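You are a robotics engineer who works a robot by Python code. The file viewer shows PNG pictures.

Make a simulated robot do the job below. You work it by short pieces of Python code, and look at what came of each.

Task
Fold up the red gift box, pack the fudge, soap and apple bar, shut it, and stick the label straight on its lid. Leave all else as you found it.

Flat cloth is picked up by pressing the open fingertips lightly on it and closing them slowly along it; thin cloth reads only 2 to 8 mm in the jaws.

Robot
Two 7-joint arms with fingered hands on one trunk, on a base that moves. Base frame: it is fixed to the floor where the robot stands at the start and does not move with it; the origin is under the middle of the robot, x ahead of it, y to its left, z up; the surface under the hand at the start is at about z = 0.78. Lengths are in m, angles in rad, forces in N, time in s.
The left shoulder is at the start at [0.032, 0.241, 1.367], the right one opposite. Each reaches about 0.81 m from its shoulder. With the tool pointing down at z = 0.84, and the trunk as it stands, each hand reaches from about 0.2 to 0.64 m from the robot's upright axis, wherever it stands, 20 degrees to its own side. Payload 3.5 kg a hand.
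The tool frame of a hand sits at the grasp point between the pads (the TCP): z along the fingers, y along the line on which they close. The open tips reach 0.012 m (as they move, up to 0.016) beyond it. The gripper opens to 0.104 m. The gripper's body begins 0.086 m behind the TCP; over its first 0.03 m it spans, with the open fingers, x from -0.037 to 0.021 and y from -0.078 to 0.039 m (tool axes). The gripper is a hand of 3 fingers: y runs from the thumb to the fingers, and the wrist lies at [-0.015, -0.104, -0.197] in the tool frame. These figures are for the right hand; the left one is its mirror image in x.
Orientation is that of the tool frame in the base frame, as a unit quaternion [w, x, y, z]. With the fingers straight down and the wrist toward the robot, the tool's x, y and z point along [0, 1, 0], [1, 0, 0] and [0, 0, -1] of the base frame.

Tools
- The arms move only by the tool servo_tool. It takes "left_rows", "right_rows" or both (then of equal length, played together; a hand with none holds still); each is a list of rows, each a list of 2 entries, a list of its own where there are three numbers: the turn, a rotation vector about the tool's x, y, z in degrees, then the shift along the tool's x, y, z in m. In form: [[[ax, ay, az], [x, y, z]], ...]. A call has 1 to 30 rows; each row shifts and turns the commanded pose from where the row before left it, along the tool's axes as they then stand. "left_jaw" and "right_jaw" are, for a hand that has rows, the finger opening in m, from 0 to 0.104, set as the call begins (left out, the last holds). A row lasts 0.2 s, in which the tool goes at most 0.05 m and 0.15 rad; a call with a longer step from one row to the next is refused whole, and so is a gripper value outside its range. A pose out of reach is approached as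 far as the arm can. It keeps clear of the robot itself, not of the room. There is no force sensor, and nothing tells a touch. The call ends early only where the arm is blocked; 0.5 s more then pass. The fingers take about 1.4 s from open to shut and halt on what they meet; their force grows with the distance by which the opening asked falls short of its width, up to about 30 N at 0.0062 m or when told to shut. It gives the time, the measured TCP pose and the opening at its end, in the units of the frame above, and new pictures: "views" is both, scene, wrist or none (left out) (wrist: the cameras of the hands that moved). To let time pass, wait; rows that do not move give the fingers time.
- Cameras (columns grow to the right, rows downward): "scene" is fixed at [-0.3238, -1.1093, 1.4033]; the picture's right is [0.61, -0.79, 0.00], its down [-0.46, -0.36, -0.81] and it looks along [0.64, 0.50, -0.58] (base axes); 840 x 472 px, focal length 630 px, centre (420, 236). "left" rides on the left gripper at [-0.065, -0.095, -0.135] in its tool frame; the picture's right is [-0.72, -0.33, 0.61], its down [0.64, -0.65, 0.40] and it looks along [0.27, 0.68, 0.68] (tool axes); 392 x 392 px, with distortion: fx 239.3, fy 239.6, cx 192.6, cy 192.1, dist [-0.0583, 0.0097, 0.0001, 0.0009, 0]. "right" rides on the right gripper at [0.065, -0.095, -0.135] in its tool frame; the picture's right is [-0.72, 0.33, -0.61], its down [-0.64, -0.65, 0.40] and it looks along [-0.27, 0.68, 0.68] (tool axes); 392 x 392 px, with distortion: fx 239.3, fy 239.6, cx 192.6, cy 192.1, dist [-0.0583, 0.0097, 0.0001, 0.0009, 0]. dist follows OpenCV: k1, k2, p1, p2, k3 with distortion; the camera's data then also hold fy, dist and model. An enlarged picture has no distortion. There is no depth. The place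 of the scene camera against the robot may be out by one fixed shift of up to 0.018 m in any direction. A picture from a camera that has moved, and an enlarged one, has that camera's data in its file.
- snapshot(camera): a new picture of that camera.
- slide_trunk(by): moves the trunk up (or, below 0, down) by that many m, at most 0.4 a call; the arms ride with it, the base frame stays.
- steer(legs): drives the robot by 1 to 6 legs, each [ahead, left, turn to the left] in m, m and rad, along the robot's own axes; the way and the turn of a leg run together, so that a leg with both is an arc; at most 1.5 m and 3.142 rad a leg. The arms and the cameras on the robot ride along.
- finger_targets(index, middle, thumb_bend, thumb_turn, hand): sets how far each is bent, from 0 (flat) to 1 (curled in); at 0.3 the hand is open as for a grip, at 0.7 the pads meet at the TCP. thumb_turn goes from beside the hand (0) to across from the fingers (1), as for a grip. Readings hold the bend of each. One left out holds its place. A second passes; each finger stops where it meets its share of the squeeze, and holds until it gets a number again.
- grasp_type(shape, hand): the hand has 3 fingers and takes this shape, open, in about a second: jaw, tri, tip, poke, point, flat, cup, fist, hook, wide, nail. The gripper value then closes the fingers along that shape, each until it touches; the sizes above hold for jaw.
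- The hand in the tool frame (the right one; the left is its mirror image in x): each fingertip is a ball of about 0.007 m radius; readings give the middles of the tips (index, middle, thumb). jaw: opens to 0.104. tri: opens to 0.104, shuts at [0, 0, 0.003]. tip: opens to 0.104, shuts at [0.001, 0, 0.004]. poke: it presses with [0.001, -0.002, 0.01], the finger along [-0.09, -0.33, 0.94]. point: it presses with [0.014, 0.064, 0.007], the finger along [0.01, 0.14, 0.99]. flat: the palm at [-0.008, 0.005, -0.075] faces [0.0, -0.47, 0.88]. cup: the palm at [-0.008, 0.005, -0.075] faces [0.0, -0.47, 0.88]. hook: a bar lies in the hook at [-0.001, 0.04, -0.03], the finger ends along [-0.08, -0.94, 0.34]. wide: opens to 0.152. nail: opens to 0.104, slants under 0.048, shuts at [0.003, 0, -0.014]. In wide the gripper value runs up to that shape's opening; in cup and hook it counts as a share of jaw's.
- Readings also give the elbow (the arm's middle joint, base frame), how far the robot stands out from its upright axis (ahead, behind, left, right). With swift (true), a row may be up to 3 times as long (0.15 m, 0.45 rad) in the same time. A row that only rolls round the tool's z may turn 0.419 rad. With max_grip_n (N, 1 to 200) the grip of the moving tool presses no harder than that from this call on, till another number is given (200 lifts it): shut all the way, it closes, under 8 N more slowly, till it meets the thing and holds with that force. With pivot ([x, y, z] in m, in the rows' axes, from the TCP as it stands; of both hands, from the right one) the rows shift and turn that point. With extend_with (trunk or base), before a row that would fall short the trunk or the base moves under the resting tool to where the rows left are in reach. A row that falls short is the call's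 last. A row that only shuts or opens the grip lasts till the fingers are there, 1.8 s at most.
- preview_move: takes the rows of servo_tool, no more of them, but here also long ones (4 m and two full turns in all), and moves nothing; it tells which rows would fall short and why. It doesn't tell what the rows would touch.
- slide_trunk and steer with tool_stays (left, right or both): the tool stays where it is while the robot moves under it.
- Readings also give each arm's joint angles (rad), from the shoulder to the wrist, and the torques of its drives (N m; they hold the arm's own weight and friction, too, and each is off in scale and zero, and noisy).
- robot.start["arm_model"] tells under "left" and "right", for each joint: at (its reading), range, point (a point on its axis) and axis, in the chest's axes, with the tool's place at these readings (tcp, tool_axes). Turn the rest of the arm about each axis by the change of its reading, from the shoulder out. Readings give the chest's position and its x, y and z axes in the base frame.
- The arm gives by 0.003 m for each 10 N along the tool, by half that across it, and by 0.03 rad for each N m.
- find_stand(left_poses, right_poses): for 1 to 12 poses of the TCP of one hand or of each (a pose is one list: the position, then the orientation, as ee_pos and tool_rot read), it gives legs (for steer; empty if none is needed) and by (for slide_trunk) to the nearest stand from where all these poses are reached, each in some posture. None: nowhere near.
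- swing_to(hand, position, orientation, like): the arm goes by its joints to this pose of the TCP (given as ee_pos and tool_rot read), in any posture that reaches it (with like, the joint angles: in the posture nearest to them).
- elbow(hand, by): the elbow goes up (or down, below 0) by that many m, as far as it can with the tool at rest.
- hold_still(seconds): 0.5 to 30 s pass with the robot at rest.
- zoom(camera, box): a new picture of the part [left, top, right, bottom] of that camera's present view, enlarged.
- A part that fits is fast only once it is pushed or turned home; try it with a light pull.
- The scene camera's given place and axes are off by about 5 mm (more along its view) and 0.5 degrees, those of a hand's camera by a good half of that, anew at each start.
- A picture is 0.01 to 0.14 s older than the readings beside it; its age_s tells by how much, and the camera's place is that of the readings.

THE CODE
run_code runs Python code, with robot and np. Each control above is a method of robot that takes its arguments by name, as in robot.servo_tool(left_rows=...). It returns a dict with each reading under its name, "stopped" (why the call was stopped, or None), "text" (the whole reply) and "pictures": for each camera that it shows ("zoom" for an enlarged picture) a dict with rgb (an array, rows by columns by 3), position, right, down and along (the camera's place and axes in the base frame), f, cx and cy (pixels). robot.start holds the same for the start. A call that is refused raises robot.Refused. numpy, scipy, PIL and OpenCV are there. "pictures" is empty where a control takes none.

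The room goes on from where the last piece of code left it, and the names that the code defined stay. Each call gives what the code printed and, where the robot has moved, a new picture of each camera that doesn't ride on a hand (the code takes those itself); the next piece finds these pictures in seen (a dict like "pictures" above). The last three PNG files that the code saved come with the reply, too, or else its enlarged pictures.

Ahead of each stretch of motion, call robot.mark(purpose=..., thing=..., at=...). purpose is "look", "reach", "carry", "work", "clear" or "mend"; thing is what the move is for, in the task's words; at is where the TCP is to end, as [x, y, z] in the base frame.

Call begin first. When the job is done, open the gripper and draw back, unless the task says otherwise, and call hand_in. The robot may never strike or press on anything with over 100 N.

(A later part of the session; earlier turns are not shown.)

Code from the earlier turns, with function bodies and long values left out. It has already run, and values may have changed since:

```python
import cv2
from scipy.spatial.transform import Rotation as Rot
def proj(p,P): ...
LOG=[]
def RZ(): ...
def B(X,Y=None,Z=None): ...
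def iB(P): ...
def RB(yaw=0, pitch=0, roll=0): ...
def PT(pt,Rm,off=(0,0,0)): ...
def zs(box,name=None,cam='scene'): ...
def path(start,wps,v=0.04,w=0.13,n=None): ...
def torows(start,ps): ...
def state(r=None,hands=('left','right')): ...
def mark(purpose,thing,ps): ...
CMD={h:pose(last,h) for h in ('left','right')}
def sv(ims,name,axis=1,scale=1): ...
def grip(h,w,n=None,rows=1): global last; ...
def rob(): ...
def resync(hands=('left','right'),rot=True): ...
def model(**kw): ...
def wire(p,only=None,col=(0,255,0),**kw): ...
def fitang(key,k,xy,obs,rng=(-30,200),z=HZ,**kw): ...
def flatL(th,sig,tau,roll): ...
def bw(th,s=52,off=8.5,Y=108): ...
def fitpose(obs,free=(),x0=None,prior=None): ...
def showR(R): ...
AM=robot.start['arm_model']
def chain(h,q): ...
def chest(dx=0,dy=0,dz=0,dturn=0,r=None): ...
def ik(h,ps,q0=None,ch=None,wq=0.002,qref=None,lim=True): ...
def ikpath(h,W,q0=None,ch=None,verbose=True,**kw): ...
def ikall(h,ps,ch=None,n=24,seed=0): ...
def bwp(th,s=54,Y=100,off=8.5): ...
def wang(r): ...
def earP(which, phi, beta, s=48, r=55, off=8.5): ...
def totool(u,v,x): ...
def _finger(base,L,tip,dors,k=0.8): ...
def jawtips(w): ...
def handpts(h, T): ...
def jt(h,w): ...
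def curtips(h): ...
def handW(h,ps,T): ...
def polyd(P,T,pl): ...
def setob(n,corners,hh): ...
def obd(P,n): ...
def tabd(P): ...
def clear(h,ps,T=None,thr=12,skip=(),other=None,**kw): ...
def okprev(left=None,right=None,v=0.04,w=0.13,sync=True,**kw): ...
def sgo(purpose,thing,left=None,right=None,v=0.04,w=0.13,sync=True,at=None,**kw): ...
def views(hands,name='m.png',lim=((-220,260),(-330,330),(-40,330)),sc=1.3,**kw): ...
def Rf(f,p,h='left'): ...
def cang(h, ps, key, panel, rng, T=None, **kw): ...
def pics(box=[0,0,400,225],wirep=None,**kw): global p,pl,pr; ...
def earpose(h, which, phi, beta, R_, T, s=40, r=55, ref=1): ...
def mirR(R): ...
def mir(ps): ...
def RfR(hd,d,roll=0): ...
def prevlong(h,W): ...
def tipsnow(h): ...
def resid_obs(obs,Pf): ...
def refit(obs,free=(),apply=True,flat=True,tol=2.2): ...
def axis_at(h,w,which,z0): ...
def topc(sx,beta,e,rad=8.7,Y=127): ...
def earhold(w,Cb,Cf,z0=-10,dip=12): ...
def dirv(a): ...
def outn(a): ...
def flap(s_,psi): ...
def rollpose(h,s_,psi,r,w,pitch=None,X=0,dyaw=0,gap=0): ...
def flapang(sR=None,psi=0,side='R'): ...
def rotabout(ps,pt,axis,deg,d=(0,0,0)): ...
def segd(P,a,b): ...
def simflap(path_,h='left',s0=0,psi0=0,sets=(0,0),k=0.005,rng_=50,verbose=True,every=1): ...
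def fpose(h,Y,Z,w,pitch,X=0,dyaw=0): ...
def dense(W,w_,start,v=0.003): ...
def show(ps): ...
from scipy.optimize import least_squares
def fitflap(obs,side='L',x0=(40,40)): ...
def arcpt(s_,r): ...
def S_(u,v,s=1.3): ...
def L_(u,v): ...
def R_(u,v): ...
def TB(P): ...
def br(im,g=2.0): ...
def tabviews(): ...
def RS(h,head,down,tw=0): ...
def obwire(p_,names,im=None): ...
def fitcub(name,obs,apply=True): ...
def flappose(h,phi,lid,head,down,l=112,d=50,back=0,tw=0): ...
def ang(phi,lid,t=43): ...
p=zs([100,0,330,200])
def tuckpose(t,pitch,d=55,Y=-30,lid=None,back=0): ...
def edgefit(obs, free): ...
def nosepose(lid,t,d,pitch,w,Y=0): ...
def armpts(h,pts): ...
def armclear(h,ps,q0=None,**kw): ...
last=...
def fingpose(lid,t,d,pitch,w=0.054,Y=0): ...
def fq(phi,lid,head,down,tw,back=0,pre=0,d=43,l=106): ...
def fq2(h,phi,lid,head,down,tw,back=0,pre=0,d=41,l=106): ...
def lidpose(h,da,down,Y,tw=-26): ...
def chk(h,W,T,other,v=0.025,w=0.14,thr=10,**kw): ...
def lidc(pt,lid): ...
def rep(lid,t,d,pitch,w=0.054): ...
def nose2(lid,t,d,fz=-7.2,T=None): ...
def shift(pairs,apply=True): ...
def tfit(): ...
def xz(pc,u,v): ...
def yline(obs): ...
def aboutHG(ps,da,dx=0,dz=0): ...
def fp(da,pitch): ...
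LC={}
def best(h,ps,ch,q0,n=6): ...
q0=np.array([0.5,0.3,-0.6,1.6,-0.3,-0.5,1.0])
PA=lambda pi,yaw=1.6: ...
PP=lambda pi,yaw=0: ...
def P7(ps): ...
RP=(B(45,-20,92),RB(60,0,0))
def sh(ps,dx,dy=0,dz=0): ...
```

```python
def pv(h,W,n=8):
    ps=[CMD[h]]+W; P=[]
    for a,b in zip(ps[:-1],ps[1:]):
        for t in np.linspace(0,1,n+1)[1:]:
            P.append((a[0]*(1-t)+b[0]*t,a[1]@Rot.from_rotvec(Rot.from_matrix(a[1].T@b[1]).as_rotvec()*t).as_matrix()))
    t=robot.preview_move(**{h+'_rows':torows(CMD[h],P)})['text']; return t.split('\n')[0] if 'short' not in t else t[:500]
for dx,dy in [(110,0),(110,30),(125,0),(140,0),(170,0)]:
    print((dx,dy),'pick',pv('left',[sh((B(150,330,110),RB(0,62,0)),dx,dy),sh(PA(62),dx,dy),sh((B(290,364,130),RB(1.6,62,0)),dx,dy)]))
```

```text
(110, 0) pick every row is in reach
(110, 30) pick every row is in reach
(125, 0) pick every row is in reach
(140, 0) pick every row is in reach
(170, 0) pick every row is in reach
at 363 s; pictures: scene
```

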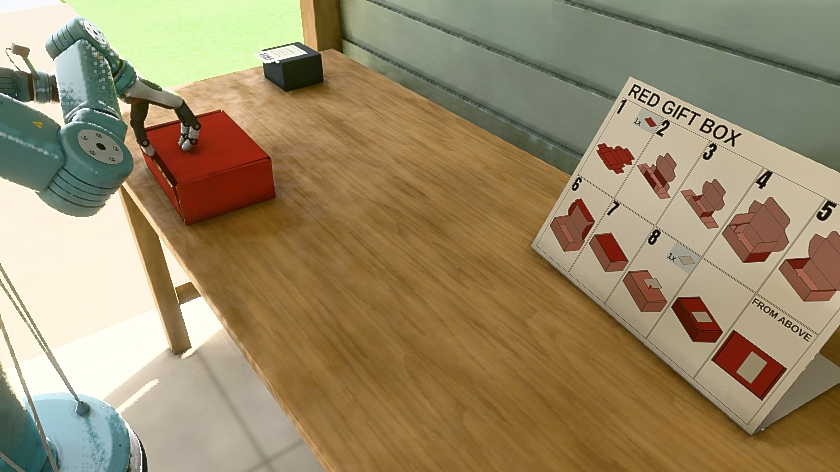

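```python
W=[(CMD['right'][0]+[0,0,0.02],CMD['right'][1])]
sgo('clear','lid of the gift box',right=W,v=0.01)
pics([60,20,460,245],wirep=['lid','f'])
zz=zs([130,100,290,230]); sv([zz['rgb']],'c.png',scale=1.5)
```

```text
2 rows: every row is in reach
t 363.6 stopped None
  right tcp [-5.790e+01  1.000e-01  1.095e+02] err [ 0.2  0.9 -0.6] rot err [-0.2  0.1  0.1] w 0.0475 elbow [-213. -273.  229.]
    tips box [[-26.6, 6.3, 103.3], [-27.0, -10.9, 103.2], [-90.0, -0.7, 108.9]] tool [[6.3, 31.6, 4.1], [-10.9, 31.3, 4.2], [-0.9, -32.0, 2.7]]
    q [0.909, 0.272, -1.124, 1.927, 0.297, -1.801, 1.241] tau [10.72, -2.38, 4.08, 4.0, -0.53, 0.16, 0.14]
at 364 s; pictures: scene, s.png, h.png, c.png
```

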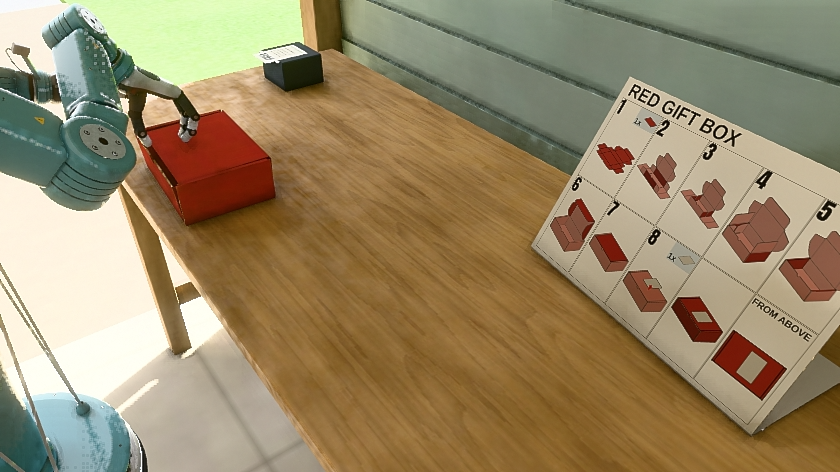

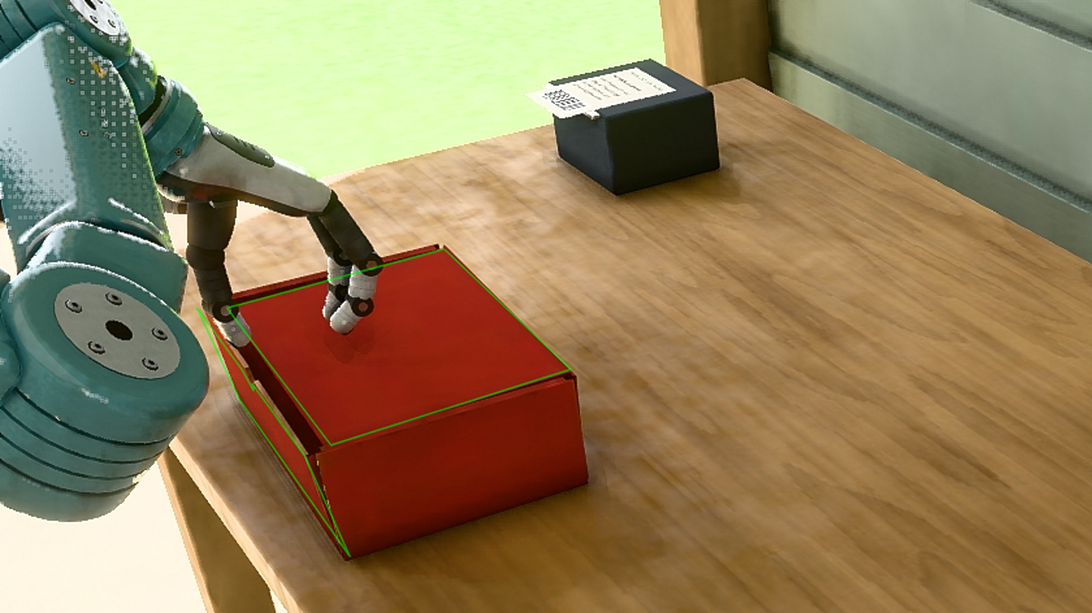

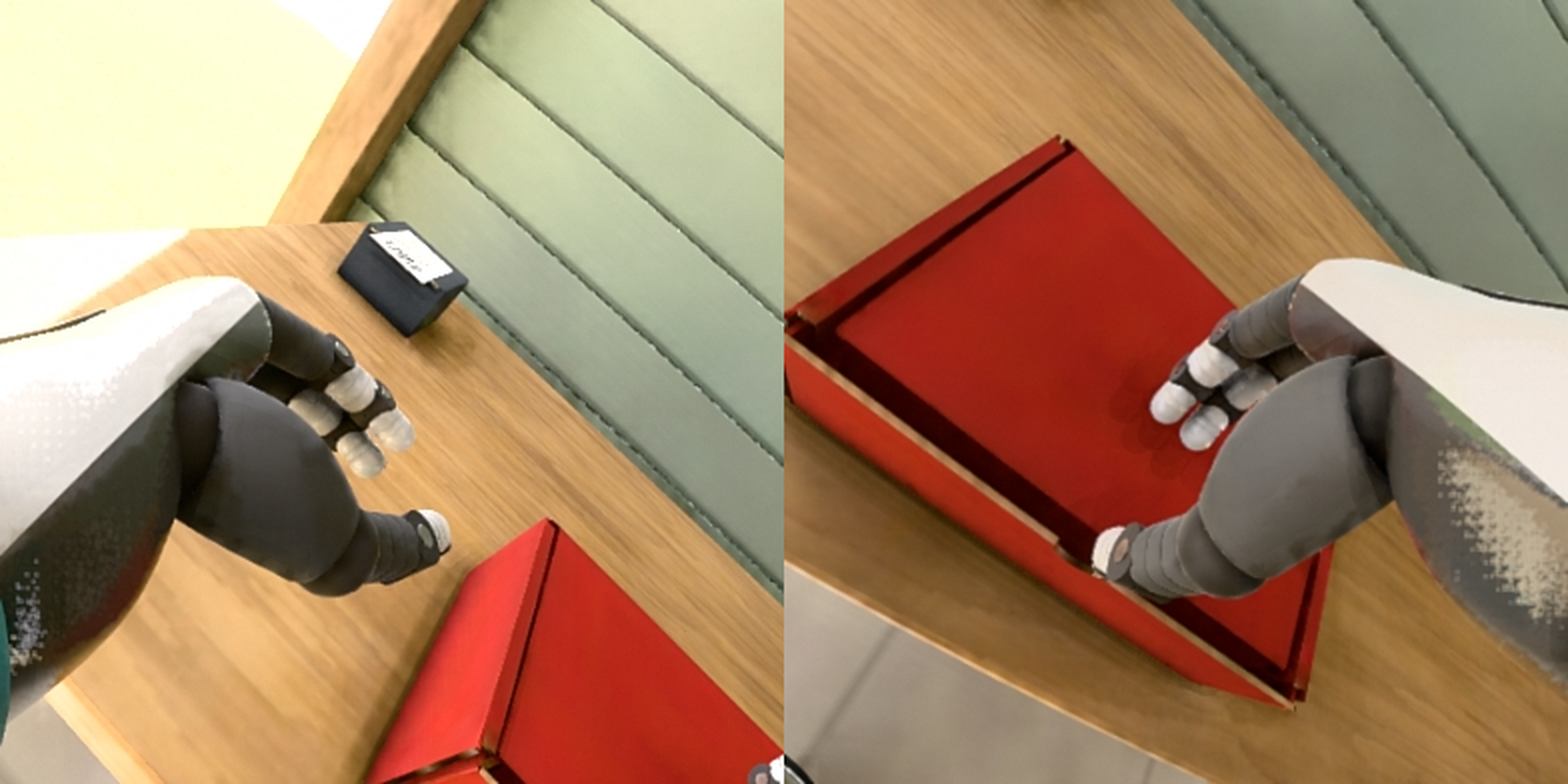

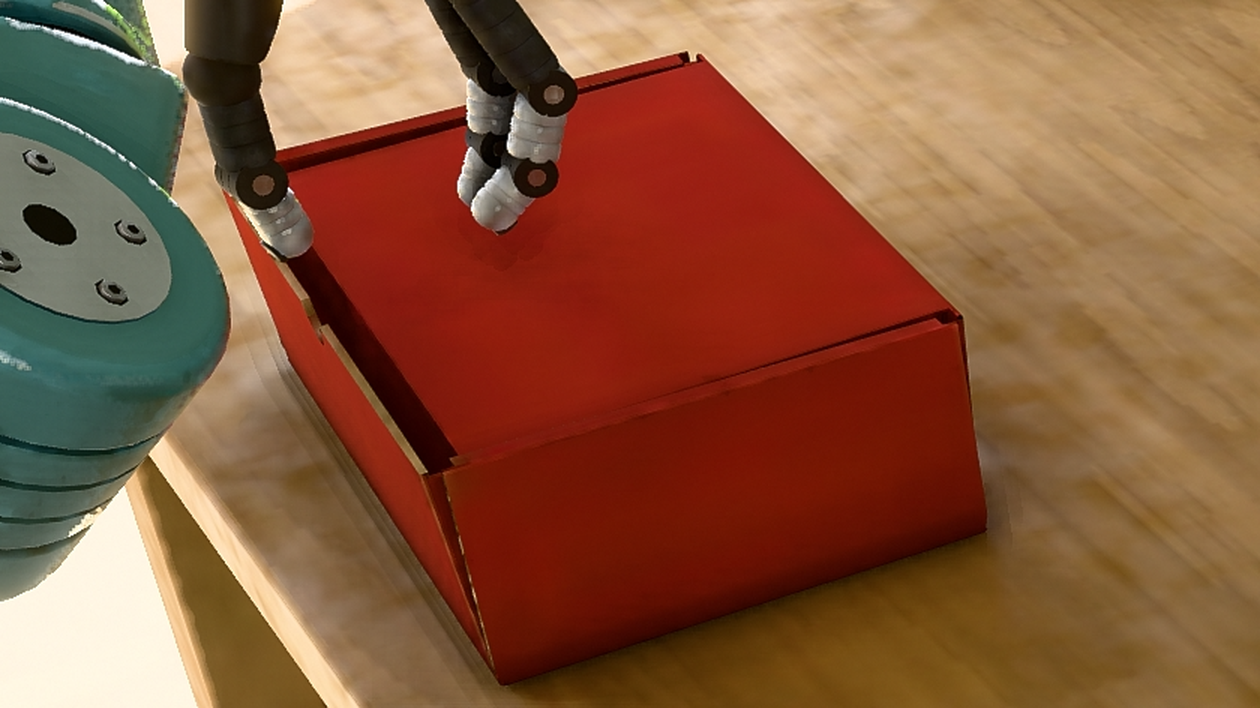

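```python
WR=[(B(-70,-60,140),RB(15,0,0)),(B(-85,-185,160),RB(55,0,0))]
WL=[(B(0,290,125),Rot.from_quat(Rot.from_matrix(np.stack([CMD['left'][1],RB(1.6,62,0)])).mean().as_quat()).as_matrix()),(B(90,364,98),RB(1.6,62,0))]
chk('right',WR,None,None,v=0.04,thr=25); chk('left',WL,None,None,v=0.04,thr=30)
ikpath('left',path(CMD['left'],WL)[2::3]); ikpath('right',path(CMD['right'],WR)[1::2])
okprev(left=WL,right=WR)
```

```text
0 [-64.8, -32.1, 128.2] {}
1 [-70.2, -61.2, 140.3] {}
2 [-74.4, -88.4, 146.7] {}
3 [-78.2, -114.6, 152.2] {}
4 [-81.4, -139.6, 156.4] {}
5 [-83.7, -163.2, 159.0] {}
6 [-85.0, -185.0, 160.0] {}
0 [-52.2, 227.8, 125.0] {}
1 [-42.2, 241.8, 125.0] {}
2 [-31.2, 255.8, 125.0] {}
3 [-19.3, 269.6, 125.0] {}
4 [-6.6, 283.2, 125.0] {}
5 [6.9, 296.7, 124.7] {}
6 [21.5, 310.2, 122.3] {}
7 [37.1, 323.8, 117.9] {}
8 [53.8, 337.3, 112.1] {}
9 [71.5, 350.7, 105.3] {}
10 [90.0, 364.0, 98.0] {}
 q [ 0.06  0.78 -0.59  2.08 -0.76 -0.72  2.52] e 0.0 elbow [-476.  447.  204.] wrist [-251.  284.  168.]
 q [ 0.16  0.8  -0.62  1.94 -0.94 -0.69  2.4 ] e 0.0 elbow [-454.  453.  209.] wrist [-221.  308.  156.]
 q [ 0.29  0.78 -0.67  1.71 -1.23 -0.63  2.38] e 0.0 elbow [-426.  450.  210.] wrist [-182.  337.  133.]
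 q [ 0.51  0.74 -0.85  1.35 -1.64 -0.65  2.53] e 0.0 elbow [-377.  441.  218.] wrist [-134.  373.   98.]
 q [ 0.9   0.54 -1.06  2.19  0.42 -1.67  1.06] e 0.0 elbow [-225. -352.  246.] wrist [-167.  -93.  336.]
 q [ 0.88  0.79 -0.98  2.29  0.64 -1.44  0.82] e 0.0 elbow [-251. -418.  274.] wrist [-163. -162.  347.]
 q [ 0.86  1.02 -0.91  2.29  0.92 -1.19  0.49] e 0.0 elbow [-284. -468.  311.] wrist [-151. -225.  354.]
 q [ 0.83  1.17 -0.85  2.21  1.26 -1.02  0.02] e 0.0 elbow [-310. -495.  339.] wrist [-133. -279.  357.]
12 rows: every row is in reach
at 364 s; pictures: scene
```

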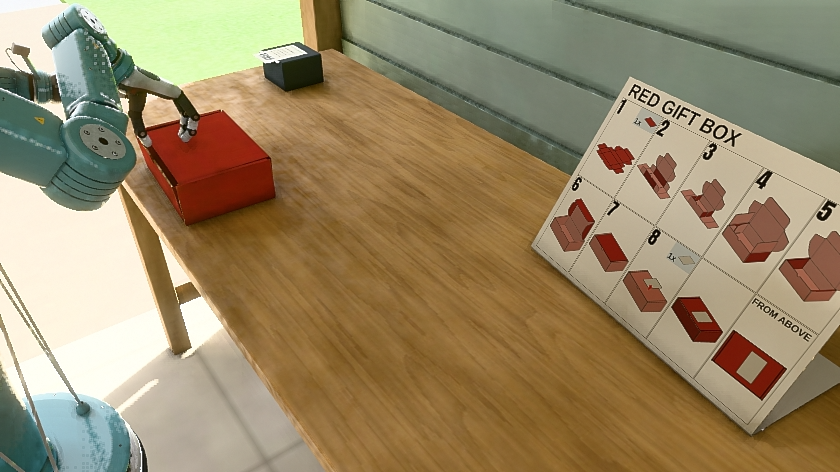

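```python
ch=chest(110,0,0); camS=iB(p['position'])
TG=np.array([(-53,-58,80),(60,-58,80),(60,18,80),(-53,18,100),(270,364,76),(380,364,76)],float)
def segd(a,b,c,d):
    t=np.linspace(0,1,25)[:,None]; P=a*(1-t)+b*t; u=(d-c)/np.linalg.norm(d-c); V=P-c; return np.linalg.norm(V-np.outer(V@u,u),axis=1).min()
def occl(ps,ch):
    q,e,pts=ik('right',ps,None,ch); tcp=iB(ps[0])
    segs=[(pts[1],pts[3],50),(pts[3],pts[3],65),(pts[3],pts[5],50),(pts[5],iB(ps[0]+ps[1]@[0,0.01,-0.08]),38),(iB(ps[0]+ps[1]@[0,0.01,-0.08]),tcp,30)]
    return q,e,pts,np.array([min(segd(a,b,camS,t)-r for a,b,r in segs) for t in TG])
for X,Y,Z,yaw,pi in [(25,-185,160,55,0),(-20,-170,150,30,0),(-20,-120,230,30,0),(-40,-130,200,20,20),(0,-110,190,10,20),(20,-100,170,20,20),(20,-100,170,40,10),(-60,-150,200,20,30),(-100,-180,160,10,20),(40,-90,150,30,20),(40,-90,150,50,0),(45,-20,95,30,20),(45,-20,95,50,0)]:
    q,e,pts,o=occl((B(X,Y,Z),RB(yaw,pi,0)),ch); print((X,Y,Z,yaw,pi),'e%.0f'%e,q.round(2),'elbow',pts[3].round(0),o.round(0))
```

```text
(25, -185, 160, 55, 0) e0 [ 0.7   1.11 -0.68  2.21  1.23 -1.1  -0.01] elbow [-204. -488.  317.] [ -2. -16.  -6. -28.   7.  60.]
(-20, -170, 150, 30, 0) e0 [ 0.81  1.18 -1.    2.51  0.71 -1.2   0.84] elbow [-205. -495.  334.] [ -1.  13.  -8. -10.  58. 118.]
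(-20, -120, 230, 30, 0) e6 [ 0.93  0.81 -0.74  2.51  0.92 -1.7   0.83] elbow [-134. -425.  293.] [-46.  10.  -3. -52.  69. 112.]
(-40, -130, 200, 20, 20) e68 [ 0.86  1.07 -1.02  2.51  0.52 -1.19  1.05] elbow [-183. -477.  317.] [-20.  41.  31. -26.  95. 132.]
(0, -110, 190, 10, 20) e29 [ 0.9   0.74 -1.21  2.51  0.09 -1.72  1.26] elbow [-134. -403.  266.] [-54.  17.   8. -41.  67. 131.]
(20, -100, 170, 20, 20) e3 [ 0.77  0.9  -1.13  2.51  0.09 -1.36  1.14] elbow [-172. -442.  272.] [-24.  33.  -1. -17.  51. 118.]
(20, -100, 170, 40, 10) e0 [ 0.86  0.98 -1.    2.4   0.66 -1.11  0.69] elbow [-169. -460.  302.] [-31.  33.  -1. -32.  39. 106.]
(-60, -150, 200, 20, 30) e74 [ 0.64  1.37 -1.59  2.51 -1.06 -0.91  1.97] elbow [-259. -520.  354.] [ 36.  71.  43.   2. 119. 175.]
(-100, -180, 160, 10, 20) e82 [ 0.63  1.2  -1.92  2.51 -1.11 -1.41  1.88] elbow [-247. -500.  307.] [ -5.  86.  72. -14. 147. 188.]
(40, -90, 150, 30, 20) e0 [ 0.78  0.95 -1.13  2.39  0.19 -1.06  1.01] elbow [-177. -453.  282.] [-22.  17. -10. -25.  38. 105.]
(40, -90, 150, 50, 0) e0 [ 0.88  0.8  -0.91  2.16  0.92 -1.25  0.32] elbow [-141. -420.  278.] [-50.  17. -10. -43.  21.  90.]
(45, -20, 95, 30, 20) e0 [ 0.78  0.68 -1.29  2.18 -0.02 -1.09  1.08] elbow [-151. -389.  236.] [-30.   8. -26. -33.  69. 138.]
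(45, -20, 95, 50, 0) e0 [ 0.92  0.59 -1.13  1.99  0.72 -1.17  0.42] elbow [-116. -366.  254.] [-54.   8. -26. -40.  49. 114.]
at 364 s; pictures: none, as the robot has not moved
```

```python
def interp(a,b,n): return [(a[0]*(1-t)+b[0]*t,a[1]@Rot.from_rotvec(Rot.from_matrix(a[1].T@b[1]).as_rotvec()*t).as_matrix()) for t in np.linspace(0,1,n+1)[1:]]
def pv2(L,R,n=3):
    P={}
    for h,W in (('left',L),('right',R)):
        ps=[CMD[h]]+W; P[h]=sum([interp(a,b,n) for a,b in zip(ps[:-1],ps[1:])],[])
    t=robot.preview_move(**{h+'_rows':torows(CMD[h],x) for h,x in P.items()})['text']; return t.split('\n')[0] if 'short' not in t else t[:700]
PK=(B(40,-165,160),RB(40,5,0))
print(occl(PK,ch)[3].round(0))
for dx in (100,110,125):
    L=[WL[1],PA(62),(B(288,364,130),RB(1.6,62,0)),(B(120,200,150),RB(0,66,0)),(B(-41,-20,125),RB(0,70,0)),PP(72),PP(72),(B(-100,-20,115),RB(0,72,0))]
    R=[PK]*6+[(B(45,-20,92),RB(55,0,0))]*2
    L=[L[0]]+[sh(x,dx) for x in L[1:]]; R=[sh(x,dx) for x in R]
    print(dx,pv2(L,R))
qs=ikpath('left',sum([interp(a,b,2) for a,b in zip([CMD['left']]+L[:-1],L)],[]))
```

```text
[ -9.  -3.   2. -22.   8.  67.]
100 every row is in reach
110 left hand would fall short: row 24 (row 24: the arm would meet the robot's body; short by 0.01 m and 0.0 rad; no clear posture reaches the last pose from here; it does with the base -0.1 m ahead and 0.0 to the left; it does with the tool turned by [-0.07, 0.017, -0.244] rad about the base axes; with extend_with the robot looks for a place from which the rows are in reach)
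left fingertips at the last pose, as now bent (base frame): [[0.061, -0.117, 0.914], [0.066, -0.101, 0.913], [0.05, -0.107, 0.874]]
right fingertips at the last pose, as now bent (base frame): [[0.212, -0.128, 0.869], [0.222, -0.142, 0.869], [0.165, -0.171, 0.87]]
125 left hand would fall short: row 23, 24 (row 23: the arm would meet the robot's body; short by 0.01 m and 0.0 rad; no clear posture reaches the last pose from here; it does with the base -0.1 m ahead and 0.0 to the left; it does with the tool turned by [-0.227, -0.314, -0.349] rad about the base axes; with extend_with the robot looks for a place from which the rows are in reach)
left fingertips at the last pose, as now bent (base frame): [[0.047, -0.113, 0.914], [0.052, -0.096, 0.913], [0.035, -0.103, 0.874]]
right fingertips at the last pose, as now bent (base frame): [[0.198, -0.124, 0.869], [0.208, -0.137, 0.869], [0.151, -0.167, 0.87]]
 q [ 0.19  0.75 -0.63  1.85 -0.98 -0.65  2.42] e 0.0 elbow [-445.  442.  200.] wrist [-206.  307.  143.]
 q [ 0.52  0.75 -0.87  1.35 -1.62 -0.67  2.52] e 0.1 elbow [-376.  443.  220.] wrist [-134.  373.   98.]
 q [ 0.64  0.66 -0.94  1.14 -1.71 -0.66  2.66] e 0.0 elbow [-344.  422.  219.] wrist [-101.  373.   88.]
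 q [ 0.77  0.55 -1.03  0.88 -1.82 -0.68  2.83] e 0.0 elbow [-307.  395.  223.] wrist [-69. 373.  77.]
 q [ 0.76  0.6  -0.97  1.01 -1.74 -0.61  2.72] e 0.0 elbow [-313.  408.  228.] wrist [-65. 373. 104.]
 q [ 0.75  0.63 -0.91  1.11 -1.66 -0.55  2.6 ] e 0.0 elbow [-317.  417.  232.] wrist [-61. 373. 130.]
 q [ 0.5   0.7  -0.89  1.61 -1.37 -0.73  2.12] e 0.1 elbow [-376.  431.  210.] wrist [-144.  294.  132.]
 q [ 0.32  0.66 -0.95  1.91 -1.39 -0.92  1.87] e 0.0 elbow [-416.  416.  185.] wrist [-228.  215.  135.]
 q [ 0.19  0.42 -1.12  1.91 -1.63 -1.1   1.72] e 0.0 elbow [-446.  347.  145.] wrist [-307.  105.  115.]
 q [ 0.09  0.14 -1.33  1.7  -1.89 -1.27  1.68] e 0.0 elbow [-474.  259.  128.] wrist [-387.   -5.   94.]
 q [ 0.1   0.13 -1.33  1.63 -1.91 -1.3   1.74] e 0.0 elbow [-471.  257.  127.] wrist [-386.   -5.   78.]
 q [ 0.11  0.12 -1.34  1.56 -1.93 -1.33  1.8 ] e 0.0 elbow [-468.  255.  127.] wrist [-386.   -5.   62.]
 q [ 0.11  0.12 -1.34  1.56 -1.93 -1.33  1.8 ] e 0.0 elbow [-468.  255.  127.] wrist [-386.   -5.   62.]
 q [ 0.11  0.12 -1.34  1.56 -1.93 -1.33  1.8 ] e 0.0 elbow [-468.  255.  127.] wrist [-386.   -5.   62.]
 q [ 0.06  0.14 -1.38  1.61 -1.97 -1.36  1.76] e 0.0 elbow [-485.  260.  128.] wrist [-415.   -5.   69.]
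 q [ 0.01  0.16 -1.42  1.66 -2.02 -1.39  1.73] e 0.0 elbow [-502.  264.  129.] wrist [-445.   -5.   77.]
at 364 s; pictures: scene
```

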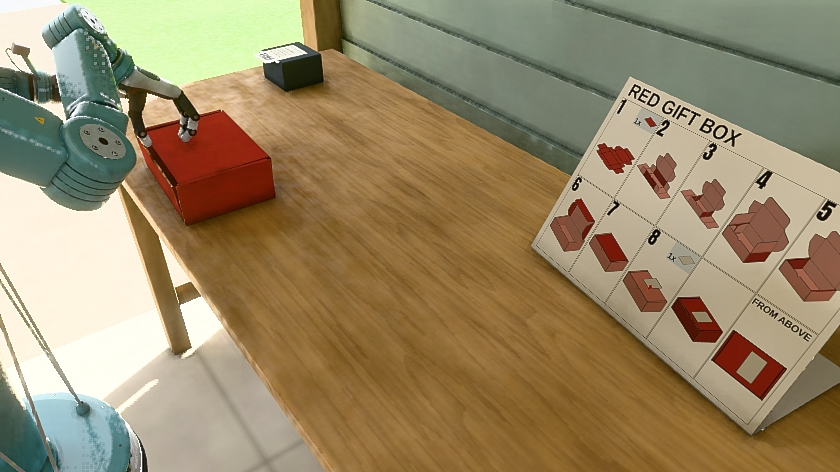

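```python
def sh2(ps,dx,dy,turn):
    x,y,h=last['robot x, y, heading']; b=np.array([x,y,0]); Rt=Rot.from_euler('z',-turn,degrees=True).as_matrix()
    return (b+Rt@(ps[0]-RZ()@np.array([dx,dy,0])/1000-b),Rt@ps[1])
PG=(B(190,364,98),RB(1.6,62,0))
for dx,dy,tn in [(100,0,-8),(100,20,-10),(90,30,-12),(110,20,-10)]:
    L=[PG,PA(62),(B(288,364,130),RB(1.6,62,0)),(B(120,200,150),RB(0,66,0)),(B(-41,-20,125),RB(0,70,0)),PP(75),PP(75),(B(-100,-20,115),RB(0,72,0))]
    R=[PK]*6+[(B(45,-20,92),RB(55,0,0))]*2
    L=[sh2(x,dx,dy,tn) for x in L]; R=[sh2(x,dx,dy,tn) for x in R]
    print((dx,dy,tn),pv2(L,R)[:150])
    qs=ikpath('left',sum([interp(a,b,2) for a,b in zip([CMD['left']]+L[:-1],L)],[]),verbose=False); print('  pick',qs[3][0].round(2),'place',qs[11][0].round(2))
    print('  pre',show(L[0])[0],show(R[0])[0],'occl',occl(PK,chest(dx,dy,0,tn))[3].round(0),occl(PK,chest(dx,dy,0,tn))[0].round(2))
```

```text
(100, 0, -8) every row is in reach
  pick [ 0.67  0.67 -0.9   0.92 -1.79 -0.69  2.83] place [ 0.11  0.15 -1.24  1.54 -1.97 -1.39  1.84]
  pre [33.7, 444.7, 98.0] [-41.2, -100.1, 160.0] occl [  5.  -3.   2. -22.   8.  67.] [ 0.87  0.84 -0.87  2.12  0.94 -1.14  0.28]
(100, 20, -10) every row is in reach
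  pick [ 0.6   0.69 -0.85  1.01 -1.72 -0.7   2.72] place [ 0.11  0.1  -1.23  1.49 -1.98 -1.42  1.83]
  pre [21.4, 443.8, 98.0] [-34.4, -103.2, 160.0] occl [ 16.  -3.   2. -13.   8.  67.] [ 0.86  0.83 -0.84  2.08  0.99 -1.14  0.19]
(90, 30, -12) every row is in reach
  pick [ 0.59  0.7  -0.83  1.01 -1.7  -0.71  2.7 ] place [ 0.13  0.08 -1.22  1.47 -1.96 -1.44  1.82]
  pre [17.5, 454.6, 98.0] [-19.2, -94.1, 160.0] occl [24. -3.  2. -7.  8. 67.] [ 0.87  0.76 -0.81  1.99  1.01 -1.16  0.1 ]
(110, 20, -10) left hand would fall short: row 24 (row 24: the arm would meet the robot's body; short by 0.01 m and 0.0 rad; no clear posture reaches the last pose f
  pick [ 0.56  0.71 -0.82  1.07 -1.7  -0.7   2.68] place [ 0.08  0.1  -1.23  1.5  -2.   -1.42  1.83]
  pre [11.6, 442.1, 98.0] [-44.3, -104.9, 160.0] occl [ 14.  -3.   2. -15.   8.  67.] [ 0.86  0.85 -0.85  2.12  0.98 -1.13  0.22]
at 364 s; pictures: scene
```

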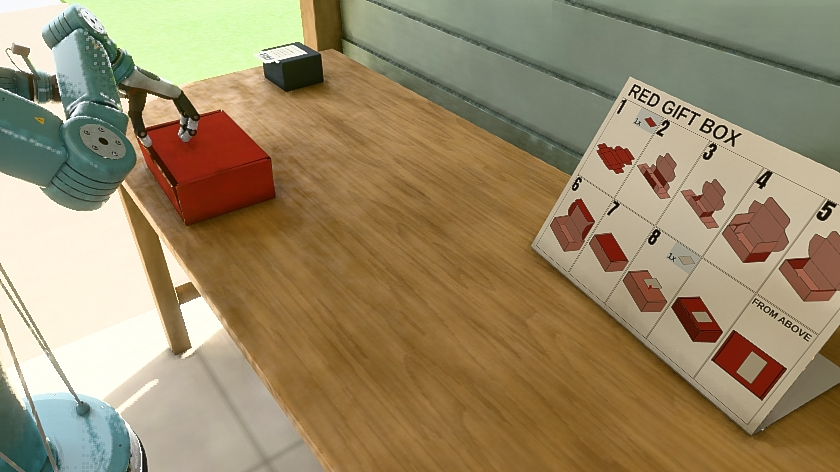

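```python
dx,dy,tn=95,25,-10
Lp=sh2(PG,dx,dy,tn); Rp=sh2(PK,dx,dy,tn)
WL=[Lp]; WR=[Rp]
chk('left',WL,None,None,v=0.04,thr=30); chk('right',WR,None,None,v=0.04,thr=20)
mark('reach','label',PG)
sgo(None,None,left=WL,right=WR,v=0.04,w=0.14)
x,y,h=last['robot x, y, heading']; d=RZ()[:2,:2]@np.array([dx,dy])/1000; hm=h+np.radians(tn)/2
leg=[float(np.cos(hm)*d[0]+np.sin(hm)*d[1]),float(-np.sin(hm)*d[0]+np.cos(hm)*d[1]),float(np.radians(tn))]; print(leg)
last=robot.steer(legs=[leg]); LOG.append(last); print(last['stopped'],rob())
resync(); state()
pics([60,20,460,245],wirep=['lid','f'])
```

```text
0 [-53.2, 234.2, 122.5] {}
1 [-45.1, 254.8, 120.1] {}
2 [-37.1, 275.4, 117.6] {}
3 [-29.1, 295.9, 115.2] {}
4 [-21.0, 316.5, 112.7] {}
5 [-13.0, 337.0, 110.3] {}
6 [-5.0, 357.6, 107.8] {}
7 [3.1, 378.1, 105.4] {}
8 [11.1, 398.7, 102.9] {}
9 [19.2, 419.2, 100.5] {}
10 [27.2, 439.8, 98.0] {}
0 [-53.9, -16.1, 117.2] {}
1 [-49.7, -31.3, 124.4] {}
2 [-45.5, -46.5, 131.5] {}
3 [-41.3, -61.7, 138.6] {}
4 [-37.1, -76.8, 145.7] {}
5 [-32.9, -92.0, 152.9] {}
6 [-28.7, -107.2, 160.0] {}
11 rows: every row is in reach
t 366.4 stopped None
  left tcp [ 26.1 439.9  97.9] err [-1.1  0.2 -0.1] rot err [-0.   0.2 -0.2] w 0.0281 elbow [-444.  459.  216.]
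    tips box [[41.0, 437.2, 114.5], [37.1, 453.7, 113.4], [18.9, 437.8, 77.7]] tool [[-5.8, 21.2, 4.6], [11.2, 20.1, 4.7], [-0.6, -21.4, 2.8]]
    q [0.208, 0.827, -0.569, 1.513, -1.567, -0.709, 2.416] tau [7.0, 7.71, 4.3, 2.6, -0.39, -0.71, 0.15]
  right tcp [ -29.1 -108.2  160.1] err [-0.4 -0.9  0.1] rot err [ 0.1 -0.2  0. ] w 0.0469 elbow [-249. -441.  304.]
    tips box [[-13.4, -79.8, 158.7], [-0.4, -91.0, 158.6], [-48.7, -133.0, 154.7]] tool [[6.3, 31.6, 4.1], [-10.9, 31.3, 4.2], [-0.9, -32.0, 2.7]]
    q [0.972, 0.883, -0.974, 2.056, 1.03, -1.051, 0.227] tau [9.57, 1.62, 4.95, 3.19, -0.16, 0.53, 0.23]
[0.0946190430397632, 0.02640523990119082, -0.17453292519943295]
None (array([-423.,   24.]), np.float64(-5.6))
left cmd moved [161.1 -75.5   0.2]
right cmd moved [ 68.5 -58.2   0.6]
t 367.9 stopped None
  left tcp [188.  365.4  98.6] err [-0.3  1.1  0.4] rot err [0. 0. 0.] w 0.0281 elbow [-270.  462.  215.]
    tips box [[202.2, 360.0, 115.2], [201.3, 377.0, 114.1], [180.5, 364.5, 78.4]] tool [[-5.8, 21.2, 4.6], [11.2, 20.1, 4.7], [-0.6, -21.4, 2.8]]
    q [0.208, 0.827, -0.571, 1.513, -1.569, -0.71, 2.416] tau [6.93, 7.9, 4.4, 2.96, -0.28, -0.7, 0.1]
  right tcp [  40.2 -166.3  161.8] err [ 0.3 -0.9  1.2] rot err [0. 0. 0.] w 0.0469 elbow [-236. -452.  303.]
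    tips box [[60.5, -141.0, 160.5], [71.3, -154.4, 160.4], [16.5, -187.4, 156.3]] tool [[6.3, 31.6, 4.1], [-10.9, 31.3, 4.2], [-0.9, -32.0, 2.7]]
    q [0.972, 0.883, -0.974, 2.056, 1.028, -1.051, 0.229] tau [9.89, 1.83, 5.22, 2.92, -0.1, 0.62, 0.15]
at 368 s; pictures: scene, s.png, h.png
```

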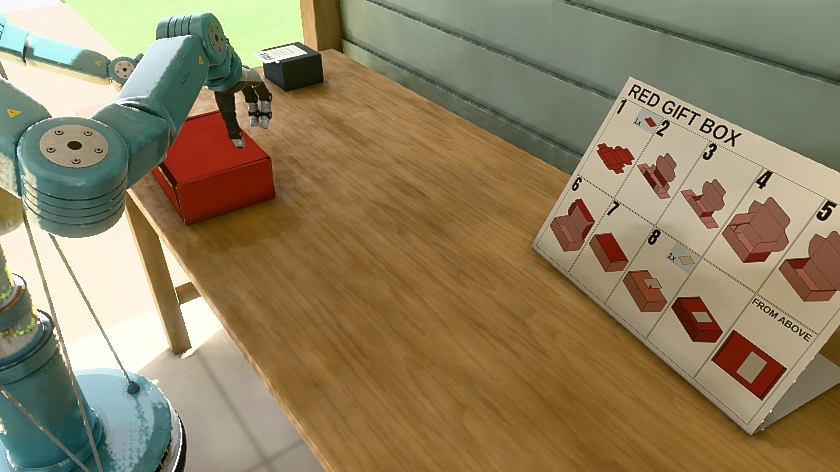

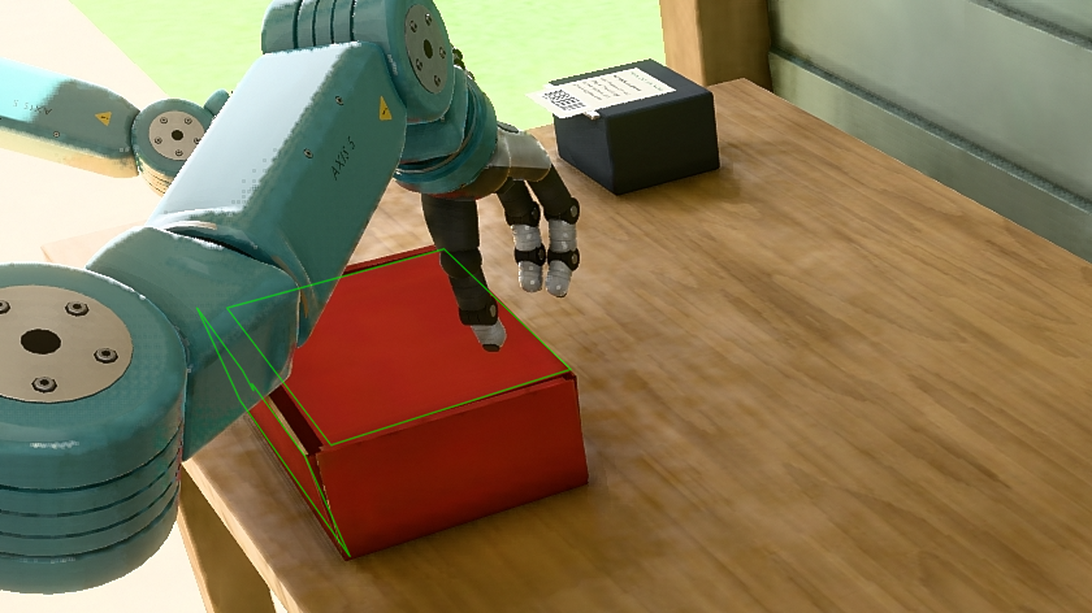

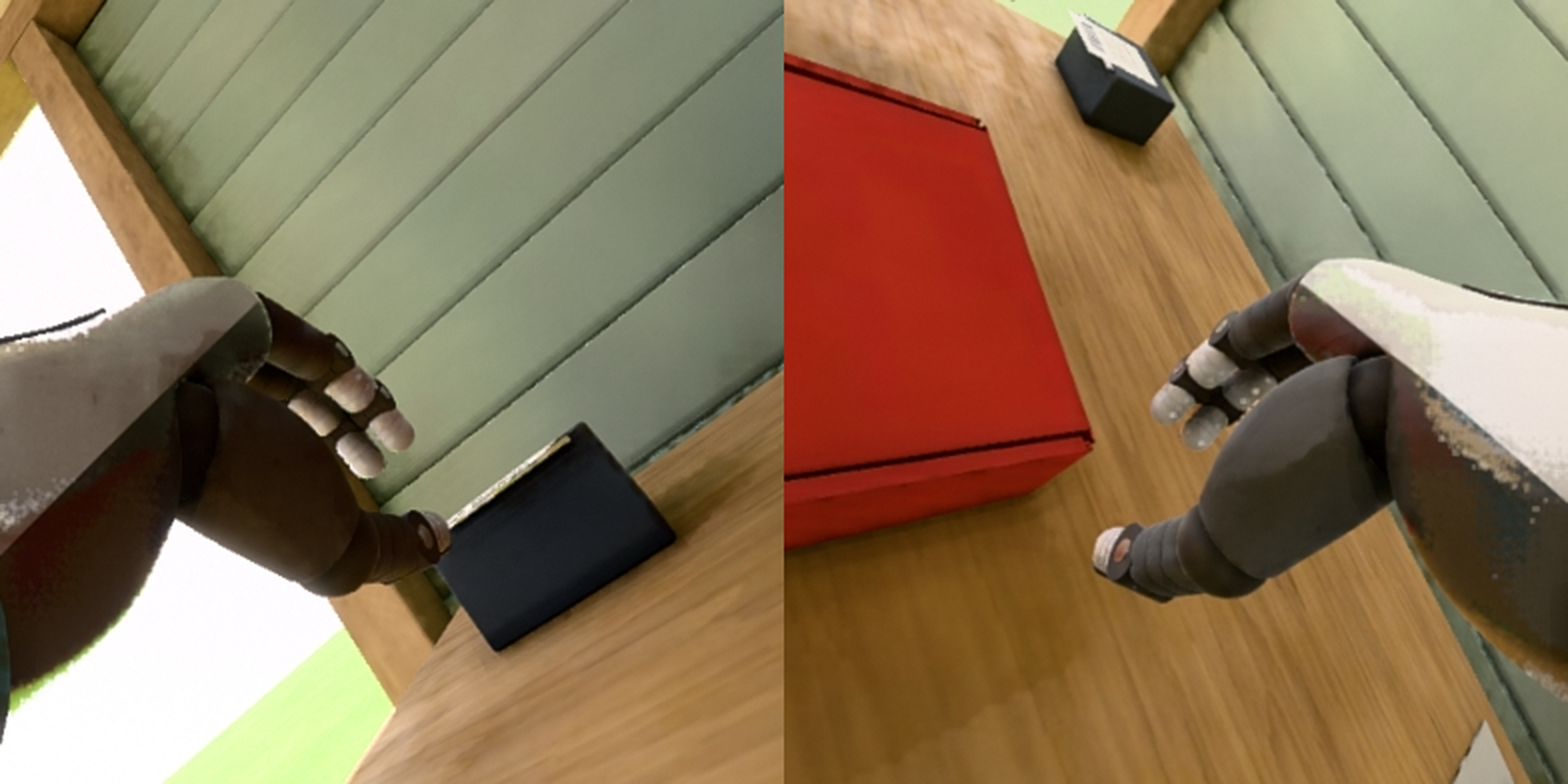

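```python
zl=zs([205,195,305,295],cam='left'); zr=zs([125,0,205,80],cam='right')
def dots(pc,Ps,col=(0,255,0)):
    im=pc['rgb'].copy()
    for uv in proj(pc,np.array(Ps)): cv2.circle(im,tuple(np.round(uv*8).astype(int).tolist()),14,col,1,cv2.LINE_AA,3)
    return im
sv([dots(zl,list(LC.values())),dots(zr,list(LC.values()))],'h.png',scale=2); print(iB(zl['position']))
```

```text
[ 26.63770937 294.57670143  79.32352556]
at 368 s; pictures: h.png
```

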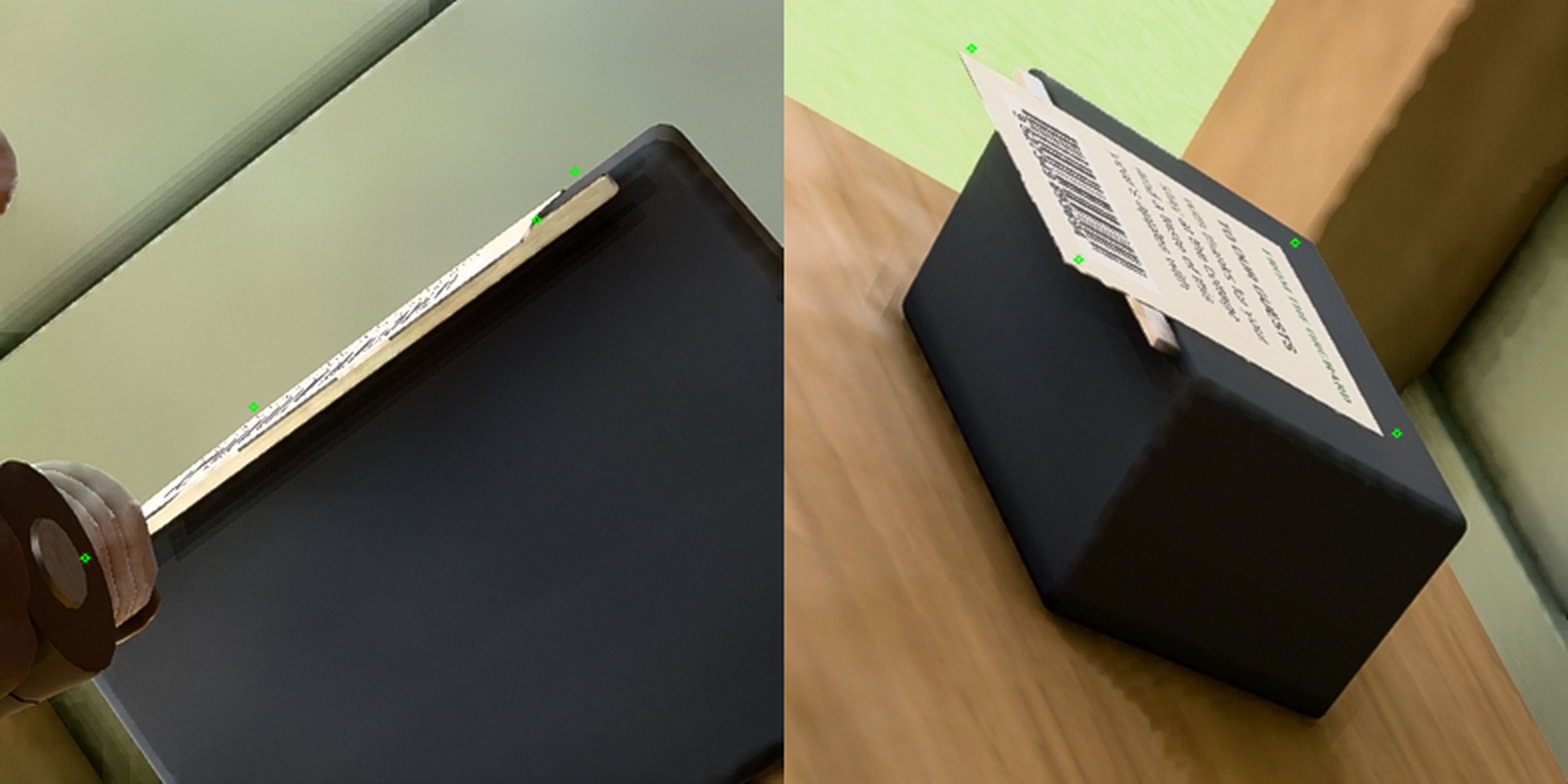

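```python
Rl=RB(1.6,62,0)
PIN=PT((280.5,366,79),Rl,(0,0,3.5))
W=[(PT((240,365,79),Rl,(0,0,3.5))+(0.03,)),PIN+(0.018,)]
print(show(PIN)); print(iB(PIN[0]+curtips('left')@Rl.T/1000).round(1))
sgo('reach','label',left=W,v=0.03)
zl=zs([130,150,300,320],cam='left'); zS=zs([225,26,335,88]); zr=zs([105,0,205,80],cam='right')
sv([zl['rgb'],zr['rgb']],'h.png',scale=2); sv([zS['rgb']],'s.png',scale=1.3)
```

```text
([277.4, 365.9, 80.6], 'z', [0.88, 0.02, -0.47], 'y', [0.47, 0.01, 0.88])
[[291.6 360.5  97.2]
 [290.7 377.5  96.2]
 [269.9 365.1  60.4]]
4 rows: every row is in reach
t 369.3 stopped None
  left tcp [278.9 365.6  79.9] err [ 1.4 -0.4 -0.7] rot err [ 0.   0.2 -0.1] w 0.0281 elbow [-185.  410.  215.]
    tips box [[293.1, 360.2, 96.5], [292.1, 377.2, 95.4], [271.3, 364.7, 59.7]] tool [[-5.8, 21.2, 4.6], [11.2, 20.1, 4.7], [-0.6, -21.4, 2.8]]
    q [0.576, 0.648, -0.74, 1.007, -1.806, -0.646, 2.721] tau [9.61, 6.51, 4.03, 2.99, 0.0, -0.75, 0.05]
at 369 s; pictures: scene, h.png, s.png
```

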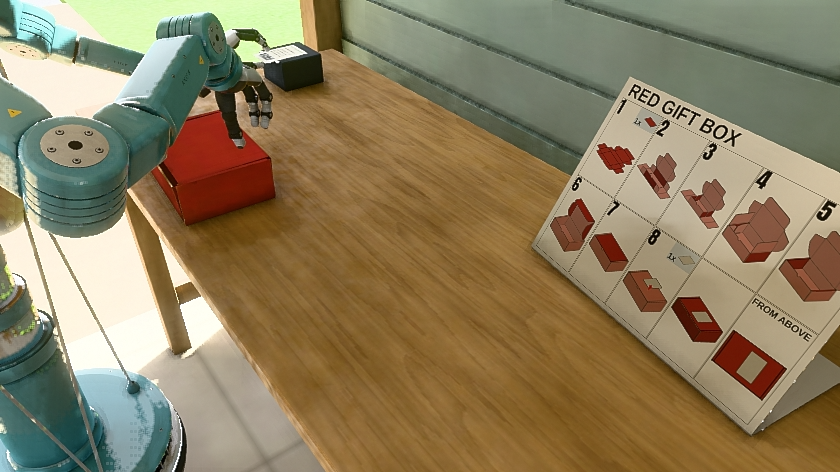

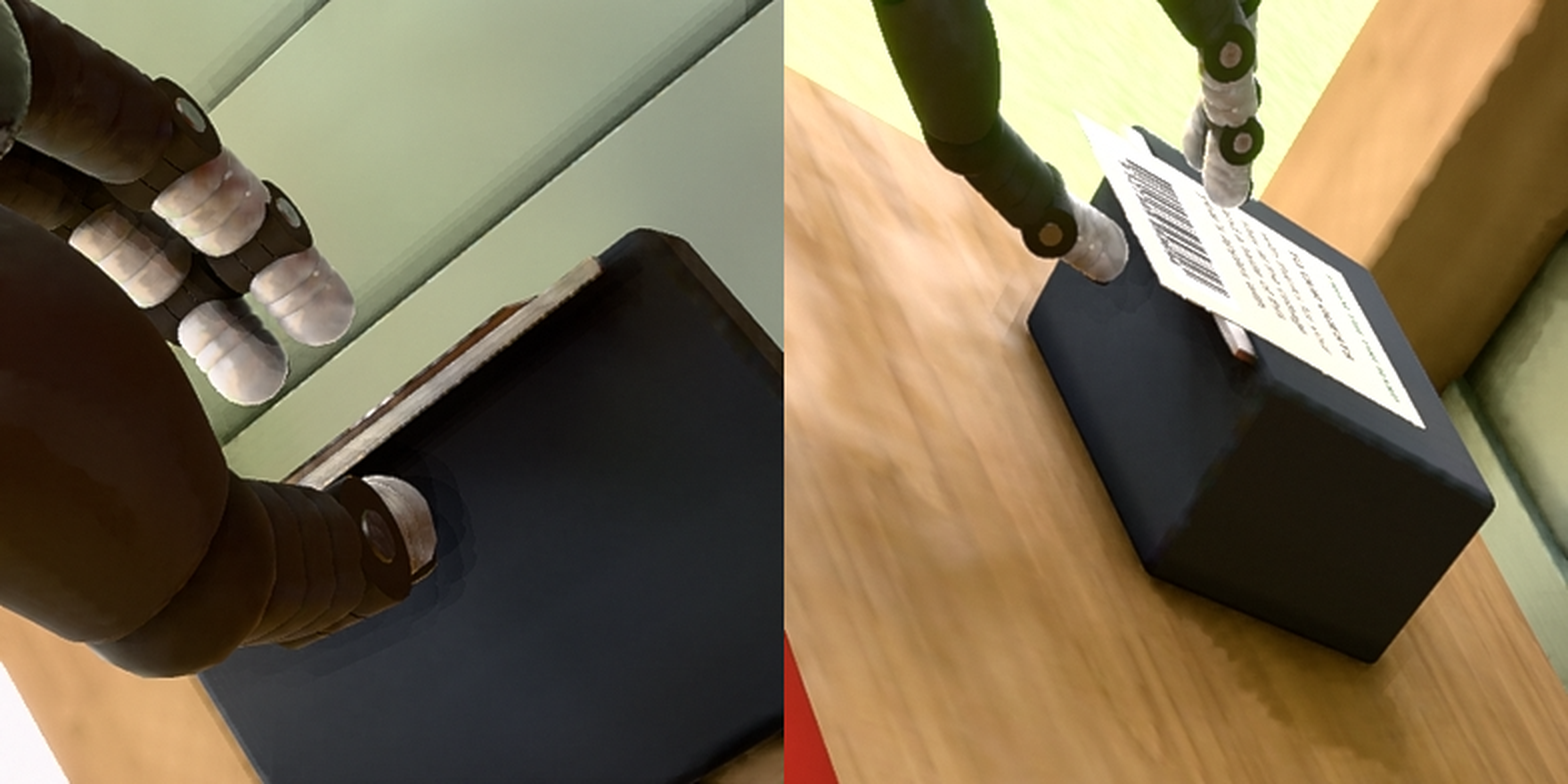

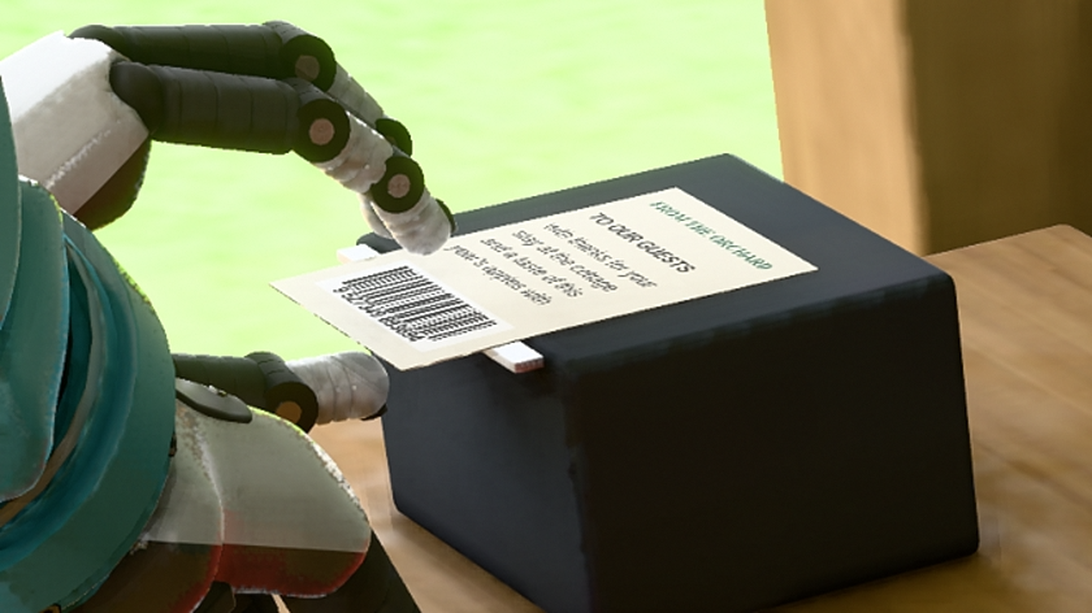

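```python
grip('left',0.0,10)
def lpics():
    global zl,zS,zr
    zl=zs([130,150,300,320],cam='left'); zS=zs([225,16,335,78]); zr=zs([105,0,205,80],cam='right')
    sv([zl['rgb'],zr['rgb']],'h.png',scale=2); sv([zS['rgb']],'s.png',scale=1.3)
state(hands=('left',)); lpics()
```

```text
grip left 0.001 None t 371.0
t 371.0 stopped None
  left tcp [278.2 365.9  80.7] err [ 0.8 -0.   0.1] rot err [-0.1  0.1 -0.1] w 0.001 elbow [-190.  414.  214.]
    tips box [[284.0, 360.0, 83.5], [283.7, 377.6, 82.6], [276.9, 366.3, 70.8]] tool [[-6.0, 5.1, 3.6], [11.6, 4.4, 4.3], [0.5, -9.4, 3.5]]
    q [0.576, 0.651, -0.738, 1.009, -1.806, -0.646, 2.721] tau [9.79, 6.39, 3.76, 1.8, -0.04, -0.63, 0.15]
at 371 s; pictures: scene, h.png, s.png
```

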